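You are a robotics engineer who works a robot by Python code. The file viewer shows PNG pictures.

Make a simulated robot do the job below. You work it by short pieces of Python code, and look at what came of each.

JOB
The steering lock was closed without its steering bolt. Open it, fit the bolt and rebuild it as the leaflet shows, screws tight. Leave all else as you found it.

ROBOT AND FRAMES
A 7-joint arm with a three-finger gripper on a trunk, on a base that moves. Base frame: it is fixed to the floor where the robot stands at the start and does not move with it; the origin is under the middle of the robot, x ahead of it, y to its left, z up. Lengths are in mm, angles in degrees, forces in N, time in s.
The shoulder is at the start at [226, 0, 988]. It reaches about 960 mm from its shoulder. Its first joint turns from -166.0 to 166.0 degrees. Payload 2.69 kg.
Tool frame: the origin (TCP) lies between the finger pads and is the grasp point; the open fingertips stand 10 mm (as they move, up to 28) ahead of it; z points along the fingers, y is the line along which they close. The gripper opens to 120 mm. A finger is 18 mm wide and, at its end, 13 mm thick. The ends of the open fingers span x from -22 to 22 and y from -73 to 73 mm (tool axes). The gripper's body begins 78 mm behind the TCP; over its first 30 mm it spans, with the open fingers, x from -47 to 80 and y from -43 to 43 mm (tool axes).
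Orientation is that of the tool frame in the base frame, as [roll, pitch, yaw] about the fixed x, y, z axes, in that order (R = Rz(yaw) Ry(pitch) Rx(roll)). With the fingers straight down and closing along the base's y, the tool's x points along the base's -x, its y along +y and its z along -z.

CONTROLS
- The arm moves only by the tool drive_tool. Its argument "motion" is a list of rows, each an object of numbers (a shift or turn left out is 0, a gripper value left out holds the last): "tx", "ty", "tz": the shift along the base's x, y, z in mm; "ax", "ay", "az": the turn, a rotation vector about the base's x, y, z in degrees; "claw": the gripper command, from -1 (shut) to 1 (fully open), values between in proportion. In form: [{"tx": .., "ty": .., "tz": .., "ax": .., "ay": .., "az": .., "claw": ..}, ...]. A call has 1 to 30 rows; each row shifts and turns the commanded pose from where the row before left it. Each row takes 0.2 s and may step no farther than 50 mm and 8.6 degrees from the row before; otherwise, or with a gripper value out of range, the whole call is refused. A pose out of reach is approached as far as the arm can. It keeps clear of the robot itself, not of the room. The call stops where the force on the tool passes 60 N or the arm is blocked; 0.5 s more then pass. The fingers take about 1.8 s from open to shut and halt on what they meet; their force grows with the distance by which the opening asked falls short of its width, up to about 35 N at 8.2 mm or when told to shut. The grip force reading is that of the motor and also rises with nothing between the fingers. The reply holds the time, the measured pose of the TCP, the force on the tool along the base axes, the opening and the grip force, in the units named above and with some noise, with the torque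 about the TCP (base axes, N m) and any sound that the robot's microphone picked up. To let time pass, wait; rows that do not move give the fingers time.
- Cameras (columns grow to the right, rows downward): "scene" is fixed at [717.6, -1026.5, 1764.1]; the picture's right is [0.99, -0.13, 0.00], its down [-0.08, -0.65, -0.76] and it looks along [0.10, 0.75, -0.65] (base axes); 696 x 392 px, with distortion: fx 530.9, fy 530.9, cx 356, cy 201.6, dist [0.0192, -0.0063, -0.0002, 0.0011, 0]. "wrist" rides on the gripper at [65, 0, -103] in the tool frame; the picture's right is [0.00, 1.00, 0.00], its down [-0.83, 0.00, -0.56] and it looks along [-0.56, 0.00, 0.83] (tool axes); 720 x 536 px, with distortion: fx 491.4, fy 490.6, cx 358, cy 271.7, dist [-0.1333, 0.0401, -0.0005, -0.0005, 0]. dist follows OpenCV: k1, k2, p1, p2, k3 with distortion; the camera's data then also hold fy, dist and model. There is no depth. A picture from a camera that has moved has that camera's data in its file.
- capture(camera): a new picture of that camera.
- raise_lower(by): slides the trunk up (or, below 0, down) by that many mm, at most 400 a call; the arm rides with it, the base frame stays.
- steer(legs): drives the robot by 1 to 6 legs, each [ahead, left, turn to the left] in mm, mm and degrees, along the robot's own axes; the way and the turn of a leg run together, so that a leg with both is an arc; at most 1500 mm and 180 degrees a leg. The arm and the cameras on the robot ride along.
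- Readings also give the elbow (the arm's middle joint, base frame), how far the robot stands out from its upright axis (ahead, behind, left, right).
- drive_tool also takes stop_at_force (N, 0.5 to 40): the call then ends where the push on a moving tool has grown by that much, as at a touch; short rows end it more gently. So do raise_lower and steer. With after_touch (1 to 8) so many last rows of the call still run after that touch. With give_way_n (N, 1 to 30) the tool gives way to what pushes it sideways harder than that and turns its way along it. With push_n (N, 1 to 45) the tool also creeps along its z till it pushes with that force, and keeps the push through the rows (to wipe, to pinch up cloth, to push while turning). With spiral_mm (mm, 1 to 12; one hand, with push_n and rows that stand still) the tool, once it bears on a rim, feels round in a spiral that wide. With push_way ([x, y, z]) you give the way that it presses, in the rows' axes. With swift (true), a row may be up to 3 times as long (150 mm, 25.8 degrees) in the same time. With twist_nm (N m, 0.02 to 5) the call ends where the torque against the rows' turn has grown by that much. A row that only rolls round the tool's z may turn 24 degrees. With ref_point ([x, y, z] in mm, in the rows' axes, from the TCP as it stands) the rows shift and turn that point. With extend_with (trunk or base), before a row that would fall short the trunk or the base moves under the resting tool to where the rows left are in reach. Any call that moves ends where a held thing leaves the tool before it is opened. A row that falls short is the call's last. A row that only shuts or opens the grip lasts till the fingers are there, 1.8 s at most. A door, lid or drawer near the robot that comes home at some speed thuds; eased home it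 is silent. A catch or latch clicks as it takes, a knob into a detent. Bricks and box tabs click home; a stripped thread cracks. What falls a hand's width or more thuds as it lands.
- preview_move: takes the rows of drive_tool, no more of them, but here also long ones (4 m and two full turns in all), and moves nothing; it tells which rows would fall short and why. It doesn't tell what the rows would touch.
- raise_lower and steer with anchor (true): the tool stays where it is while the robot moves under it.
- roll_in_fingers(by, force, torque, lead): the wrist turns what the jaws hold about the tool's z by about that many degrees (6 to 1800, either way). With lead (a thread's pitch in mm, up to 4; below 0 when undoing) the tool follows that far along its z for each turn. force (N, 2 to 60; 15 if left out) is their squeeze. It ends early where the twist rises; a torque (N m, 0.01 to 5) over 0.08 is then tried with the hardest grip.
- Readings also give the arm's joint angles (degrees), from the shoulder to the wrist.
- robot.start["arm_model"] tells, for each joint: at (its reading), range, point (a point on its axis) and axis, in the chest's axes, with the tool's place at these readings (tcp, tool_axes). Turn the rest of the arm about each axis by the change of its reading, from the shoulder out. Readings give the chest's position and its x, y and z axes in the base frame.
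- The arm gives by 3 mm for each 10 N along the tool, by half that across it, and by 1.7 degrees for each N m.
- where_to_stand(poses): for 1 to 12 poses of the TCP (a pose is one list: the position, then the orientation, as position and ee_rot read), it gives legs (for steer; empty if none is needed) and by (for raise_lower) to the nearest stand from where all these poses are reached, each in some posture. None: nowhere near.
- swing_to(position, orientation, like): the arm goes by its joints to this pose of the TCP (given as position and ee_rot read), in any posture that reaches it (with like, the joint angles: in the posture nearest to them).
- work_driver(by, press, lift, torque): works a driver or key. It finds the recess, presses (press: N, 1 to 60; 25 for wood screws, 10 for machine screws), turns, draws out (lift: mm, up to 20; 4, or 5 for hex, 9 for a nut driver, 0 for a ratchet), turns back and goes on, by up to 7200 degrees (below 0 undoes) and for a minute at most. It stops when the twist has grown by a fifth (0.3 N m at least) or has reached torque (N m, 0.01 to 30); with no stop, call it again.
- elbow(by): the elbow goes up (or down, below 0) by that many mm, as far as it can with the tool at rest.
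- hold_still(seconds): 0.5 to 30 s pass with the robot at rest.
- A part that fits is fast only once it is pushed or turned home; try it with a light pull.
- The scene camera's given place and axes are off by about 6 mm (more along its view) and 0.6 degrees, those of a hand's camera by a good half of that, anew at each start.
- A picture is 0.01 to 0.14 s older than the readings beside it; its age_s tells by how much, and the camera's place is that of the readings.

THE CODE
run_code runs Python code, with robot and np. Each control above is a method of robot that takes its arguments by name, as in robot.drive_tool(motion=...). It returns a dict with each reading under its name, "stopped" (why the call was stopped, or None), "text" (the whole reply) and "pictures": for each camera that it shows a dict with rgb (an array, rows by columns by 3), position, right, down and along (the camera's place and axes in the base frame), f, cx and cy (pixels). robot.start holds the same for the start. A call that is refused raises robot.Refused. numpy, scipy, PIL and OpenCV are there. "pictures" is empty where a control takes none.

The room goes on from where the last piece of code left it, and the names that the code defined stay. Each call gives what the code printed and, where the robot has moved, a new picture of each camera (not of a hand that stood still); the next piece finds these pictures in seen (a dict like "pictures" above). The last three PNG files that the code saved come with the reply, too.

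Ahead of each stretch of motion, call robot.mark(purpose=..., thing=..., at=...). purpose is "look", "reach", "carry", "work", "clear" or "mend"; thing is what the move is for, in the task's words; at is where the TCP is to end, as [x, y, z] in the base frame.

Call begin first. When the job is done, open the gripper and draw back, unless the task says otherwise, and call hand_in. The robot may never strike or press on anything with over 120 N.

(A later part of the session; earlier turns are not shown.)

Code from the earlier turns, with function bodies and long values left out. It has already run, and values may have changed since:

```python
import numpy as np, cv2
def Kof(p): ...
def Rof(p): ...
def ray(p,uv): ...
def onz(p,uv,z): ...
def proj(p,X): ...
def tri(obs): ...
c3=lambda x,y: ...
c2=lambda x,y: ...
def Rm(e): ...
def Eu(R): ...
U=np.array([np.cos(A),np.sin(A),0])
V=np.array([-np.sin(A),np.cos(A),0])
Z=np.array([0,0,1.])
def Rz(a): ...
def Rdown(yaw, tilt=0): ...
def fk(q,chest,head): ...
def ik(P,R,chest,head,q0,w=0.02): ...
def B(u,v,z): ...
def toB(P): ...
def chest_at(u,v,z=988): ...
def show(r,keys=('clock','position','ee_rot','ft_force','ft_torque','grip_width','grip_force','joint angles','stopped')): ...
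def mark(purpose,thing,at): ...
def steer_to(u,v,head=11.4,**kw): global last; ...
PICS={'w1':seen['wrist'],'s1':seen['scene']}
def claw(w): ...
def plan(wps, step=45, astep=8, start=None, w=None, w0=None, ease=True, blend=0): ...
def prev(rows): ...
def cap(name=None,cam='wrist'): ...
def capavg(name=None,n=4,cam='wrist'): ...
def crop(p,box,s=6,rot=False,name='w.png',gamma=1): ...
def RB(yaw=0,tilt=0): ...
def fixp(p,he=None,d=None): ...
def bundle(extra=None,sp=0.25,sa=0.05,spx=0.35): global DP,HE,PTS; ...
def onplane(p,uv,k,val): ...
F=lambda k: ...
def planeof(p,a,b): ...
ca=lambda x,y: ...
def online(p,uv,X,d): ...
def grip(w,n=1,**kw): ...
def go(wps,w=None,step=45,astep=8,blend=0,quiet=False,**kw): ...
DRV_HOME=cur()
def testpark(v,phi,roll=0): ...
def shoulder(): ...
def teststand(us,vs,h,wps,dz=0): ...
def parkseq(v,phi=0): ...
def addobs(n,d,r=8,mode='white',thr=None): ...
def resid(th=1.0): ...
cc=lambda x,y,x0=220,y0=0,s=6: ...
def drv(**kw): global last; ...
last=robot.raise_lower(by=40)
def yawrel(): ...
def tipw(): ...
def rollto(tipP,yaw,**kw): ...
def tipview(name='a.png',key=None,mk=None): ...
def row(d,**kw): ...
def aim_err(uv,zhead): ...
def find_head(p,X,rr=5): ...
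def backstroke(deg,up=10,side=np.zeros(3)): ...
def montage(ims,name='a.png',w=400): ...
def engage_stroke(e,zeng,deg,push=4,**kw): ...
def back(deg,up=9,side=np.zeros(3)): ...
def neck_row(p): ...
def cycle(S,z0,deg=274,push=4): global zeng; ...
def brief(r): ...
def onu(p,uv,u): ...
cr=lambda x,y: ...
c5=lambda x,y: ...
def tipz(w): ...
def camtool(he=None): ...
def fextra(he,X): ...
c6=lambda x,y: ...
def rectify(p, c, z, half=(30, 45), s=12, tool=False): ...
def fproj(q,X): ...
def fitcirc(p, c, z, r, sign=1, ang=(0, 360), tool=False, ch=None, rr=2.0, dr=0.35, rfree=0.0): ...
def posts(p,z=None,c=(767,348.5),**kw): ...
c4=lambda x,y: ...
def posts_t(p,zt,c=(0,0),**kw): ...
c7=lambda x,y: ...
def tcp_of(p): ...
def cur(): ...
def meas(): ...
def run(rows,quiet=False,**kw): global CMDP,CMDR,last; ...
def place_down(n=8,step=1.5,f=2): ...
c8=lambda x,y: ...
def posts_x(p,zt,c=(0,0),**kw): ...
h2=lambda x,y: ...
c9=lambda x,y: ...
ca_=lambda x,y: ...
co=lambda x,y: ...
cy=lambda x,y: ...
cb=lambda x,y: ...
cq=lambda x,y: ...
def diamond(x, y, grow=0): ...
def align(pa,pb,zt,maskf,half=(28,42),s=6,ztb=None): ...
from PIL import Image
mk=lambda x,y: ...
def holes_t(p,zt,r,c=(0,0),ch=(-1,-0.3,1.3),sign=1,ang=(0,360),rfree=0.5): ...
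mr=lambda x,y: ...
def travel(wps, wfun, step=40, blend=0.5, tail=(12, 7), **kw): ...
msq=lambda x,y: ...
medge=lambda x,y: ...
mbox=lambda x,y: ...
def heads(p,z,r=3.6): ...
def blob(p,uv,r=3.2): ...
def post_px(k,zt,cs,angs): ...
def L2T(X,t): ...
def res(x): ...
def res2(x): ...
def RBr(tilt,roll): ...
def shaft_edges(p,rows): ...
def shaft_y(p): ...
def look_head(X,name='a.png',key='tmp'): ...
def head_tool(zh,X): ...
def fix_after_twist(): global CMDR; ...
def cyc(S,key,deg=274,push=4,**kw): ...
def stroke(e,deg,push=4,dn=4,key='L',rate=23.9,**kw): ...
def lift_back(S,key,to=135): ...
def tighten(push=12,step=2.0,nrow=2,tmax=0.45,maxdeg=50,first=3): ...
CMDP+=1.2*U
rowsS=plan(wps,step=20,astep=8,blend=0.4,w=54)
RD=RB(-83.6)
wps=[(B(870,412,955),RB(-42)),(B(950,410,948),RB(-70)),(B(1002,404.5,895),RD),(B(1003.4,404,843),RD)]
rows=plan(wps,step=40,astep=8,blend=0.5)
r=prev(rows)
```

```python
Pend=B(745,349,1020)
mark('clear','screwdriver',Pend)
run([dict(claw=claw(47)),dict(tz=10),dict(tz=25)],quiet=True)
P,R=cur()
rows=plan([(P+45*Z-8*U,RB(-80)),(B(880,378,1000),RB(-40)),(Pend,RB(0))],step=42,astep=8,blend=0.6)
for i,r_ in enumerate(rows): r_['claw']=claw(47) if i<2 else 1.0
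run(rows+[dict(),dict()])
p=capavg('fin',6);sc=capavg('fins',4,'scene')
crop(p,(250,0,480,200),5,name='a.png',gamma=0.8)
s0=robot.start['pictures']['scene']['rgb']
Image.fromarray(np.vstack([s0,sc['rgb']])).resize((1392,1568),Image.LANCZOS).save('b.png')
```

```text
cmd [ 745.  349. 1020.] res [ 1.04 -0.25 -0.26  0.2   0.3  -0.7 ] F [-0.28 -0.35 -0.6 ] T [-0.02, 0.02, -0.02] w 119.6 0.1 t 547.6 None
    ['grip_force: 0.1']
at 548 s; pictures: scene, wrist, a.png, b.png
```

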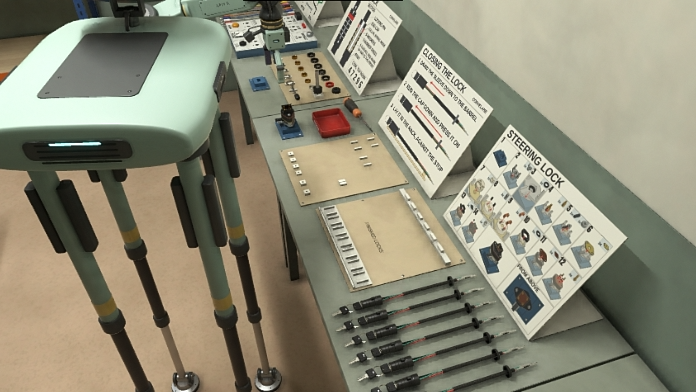

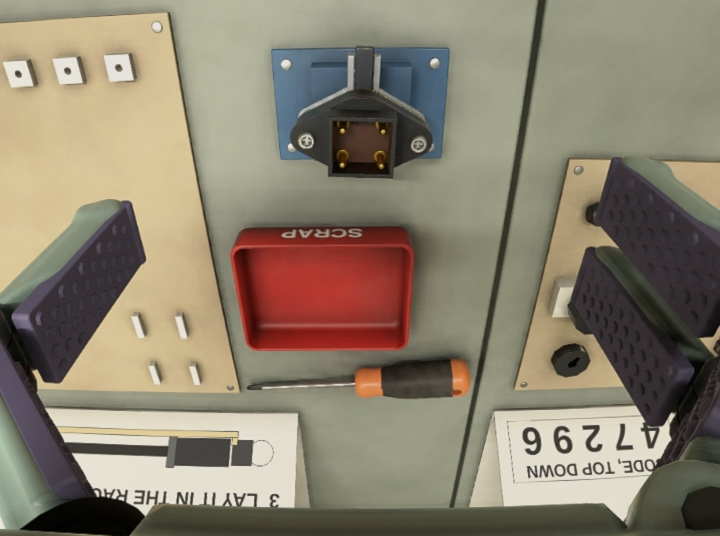

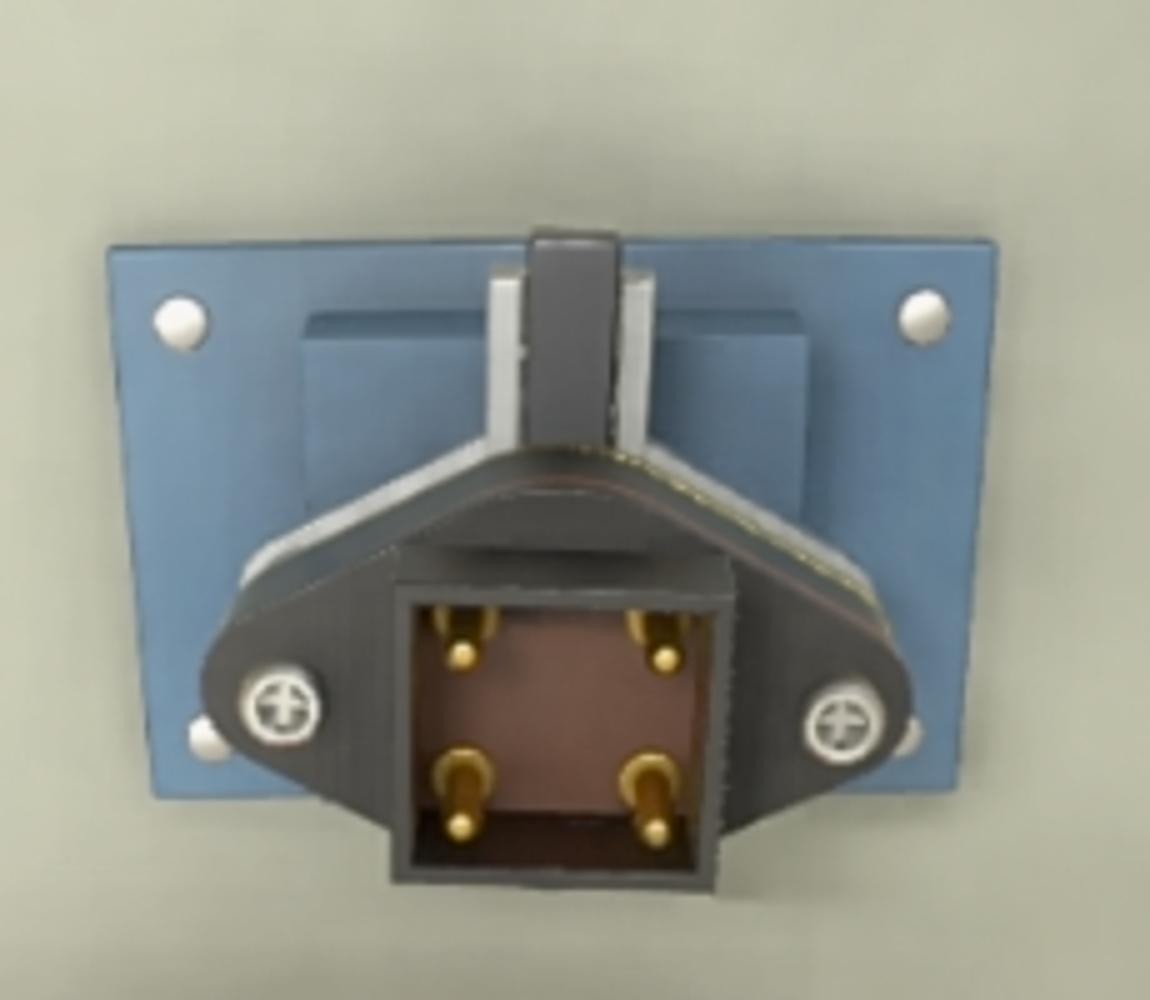

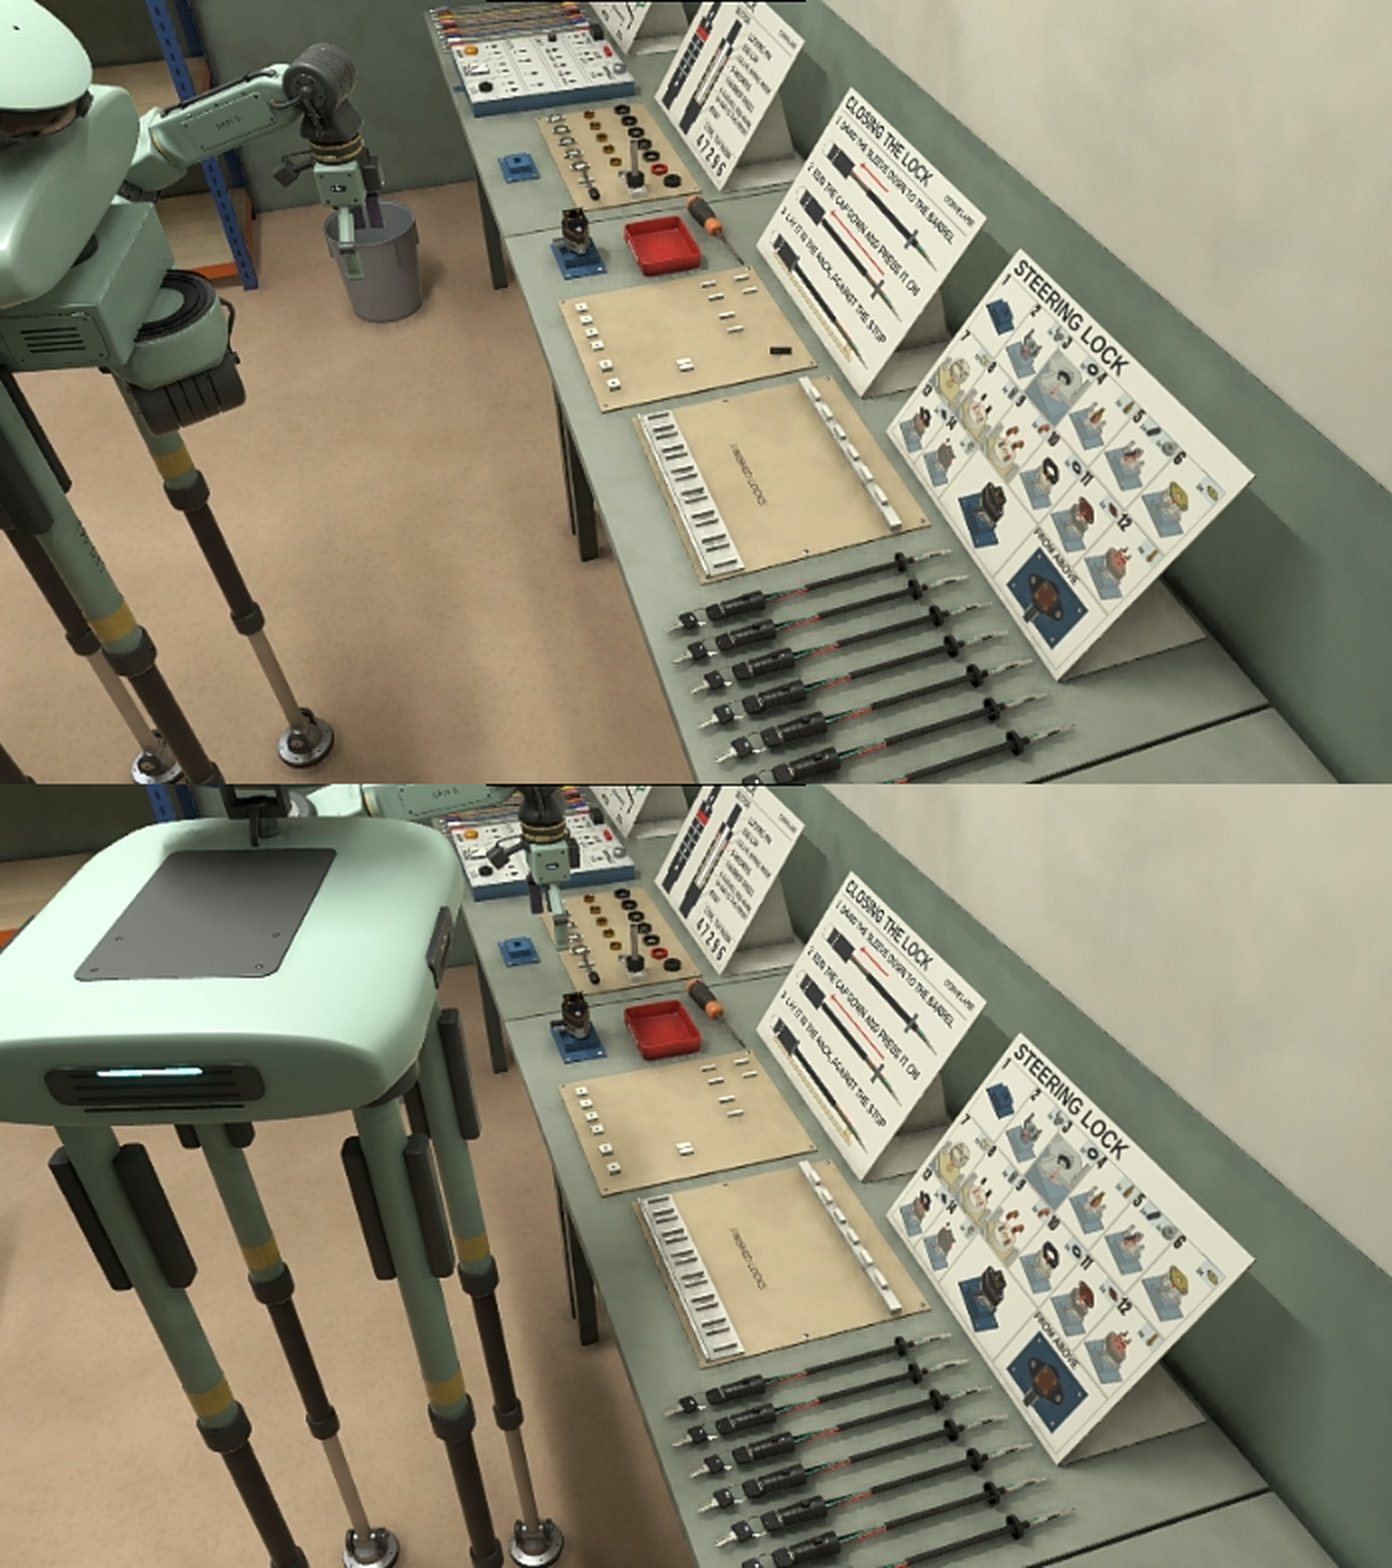

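```python
ims=[]
for k in ('op3','b11','fin'):
    im=rectify(PICS[k],(733,349),848.2,(16,16),18).copy()
    for i in range(0,33,2): cv2.line(im,(0,i*18),(14 if i%10 else 30,i*18),(255,0,0),1)
    ims.append(im)
Image.fromarray(np.hstack(ims)).save('a.png')
```

```text
at 548 s; pictures: a.png
```

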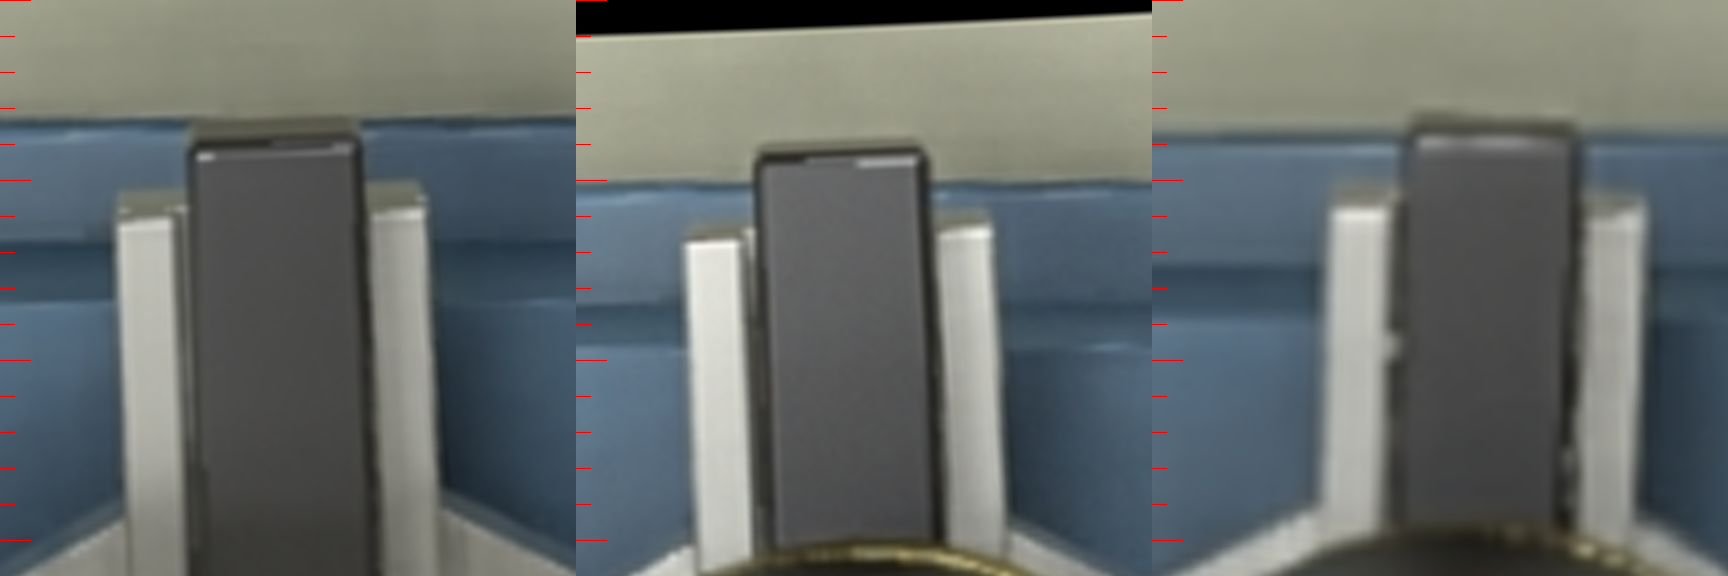

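Request:
hand_in()

```text
Handed in.
```

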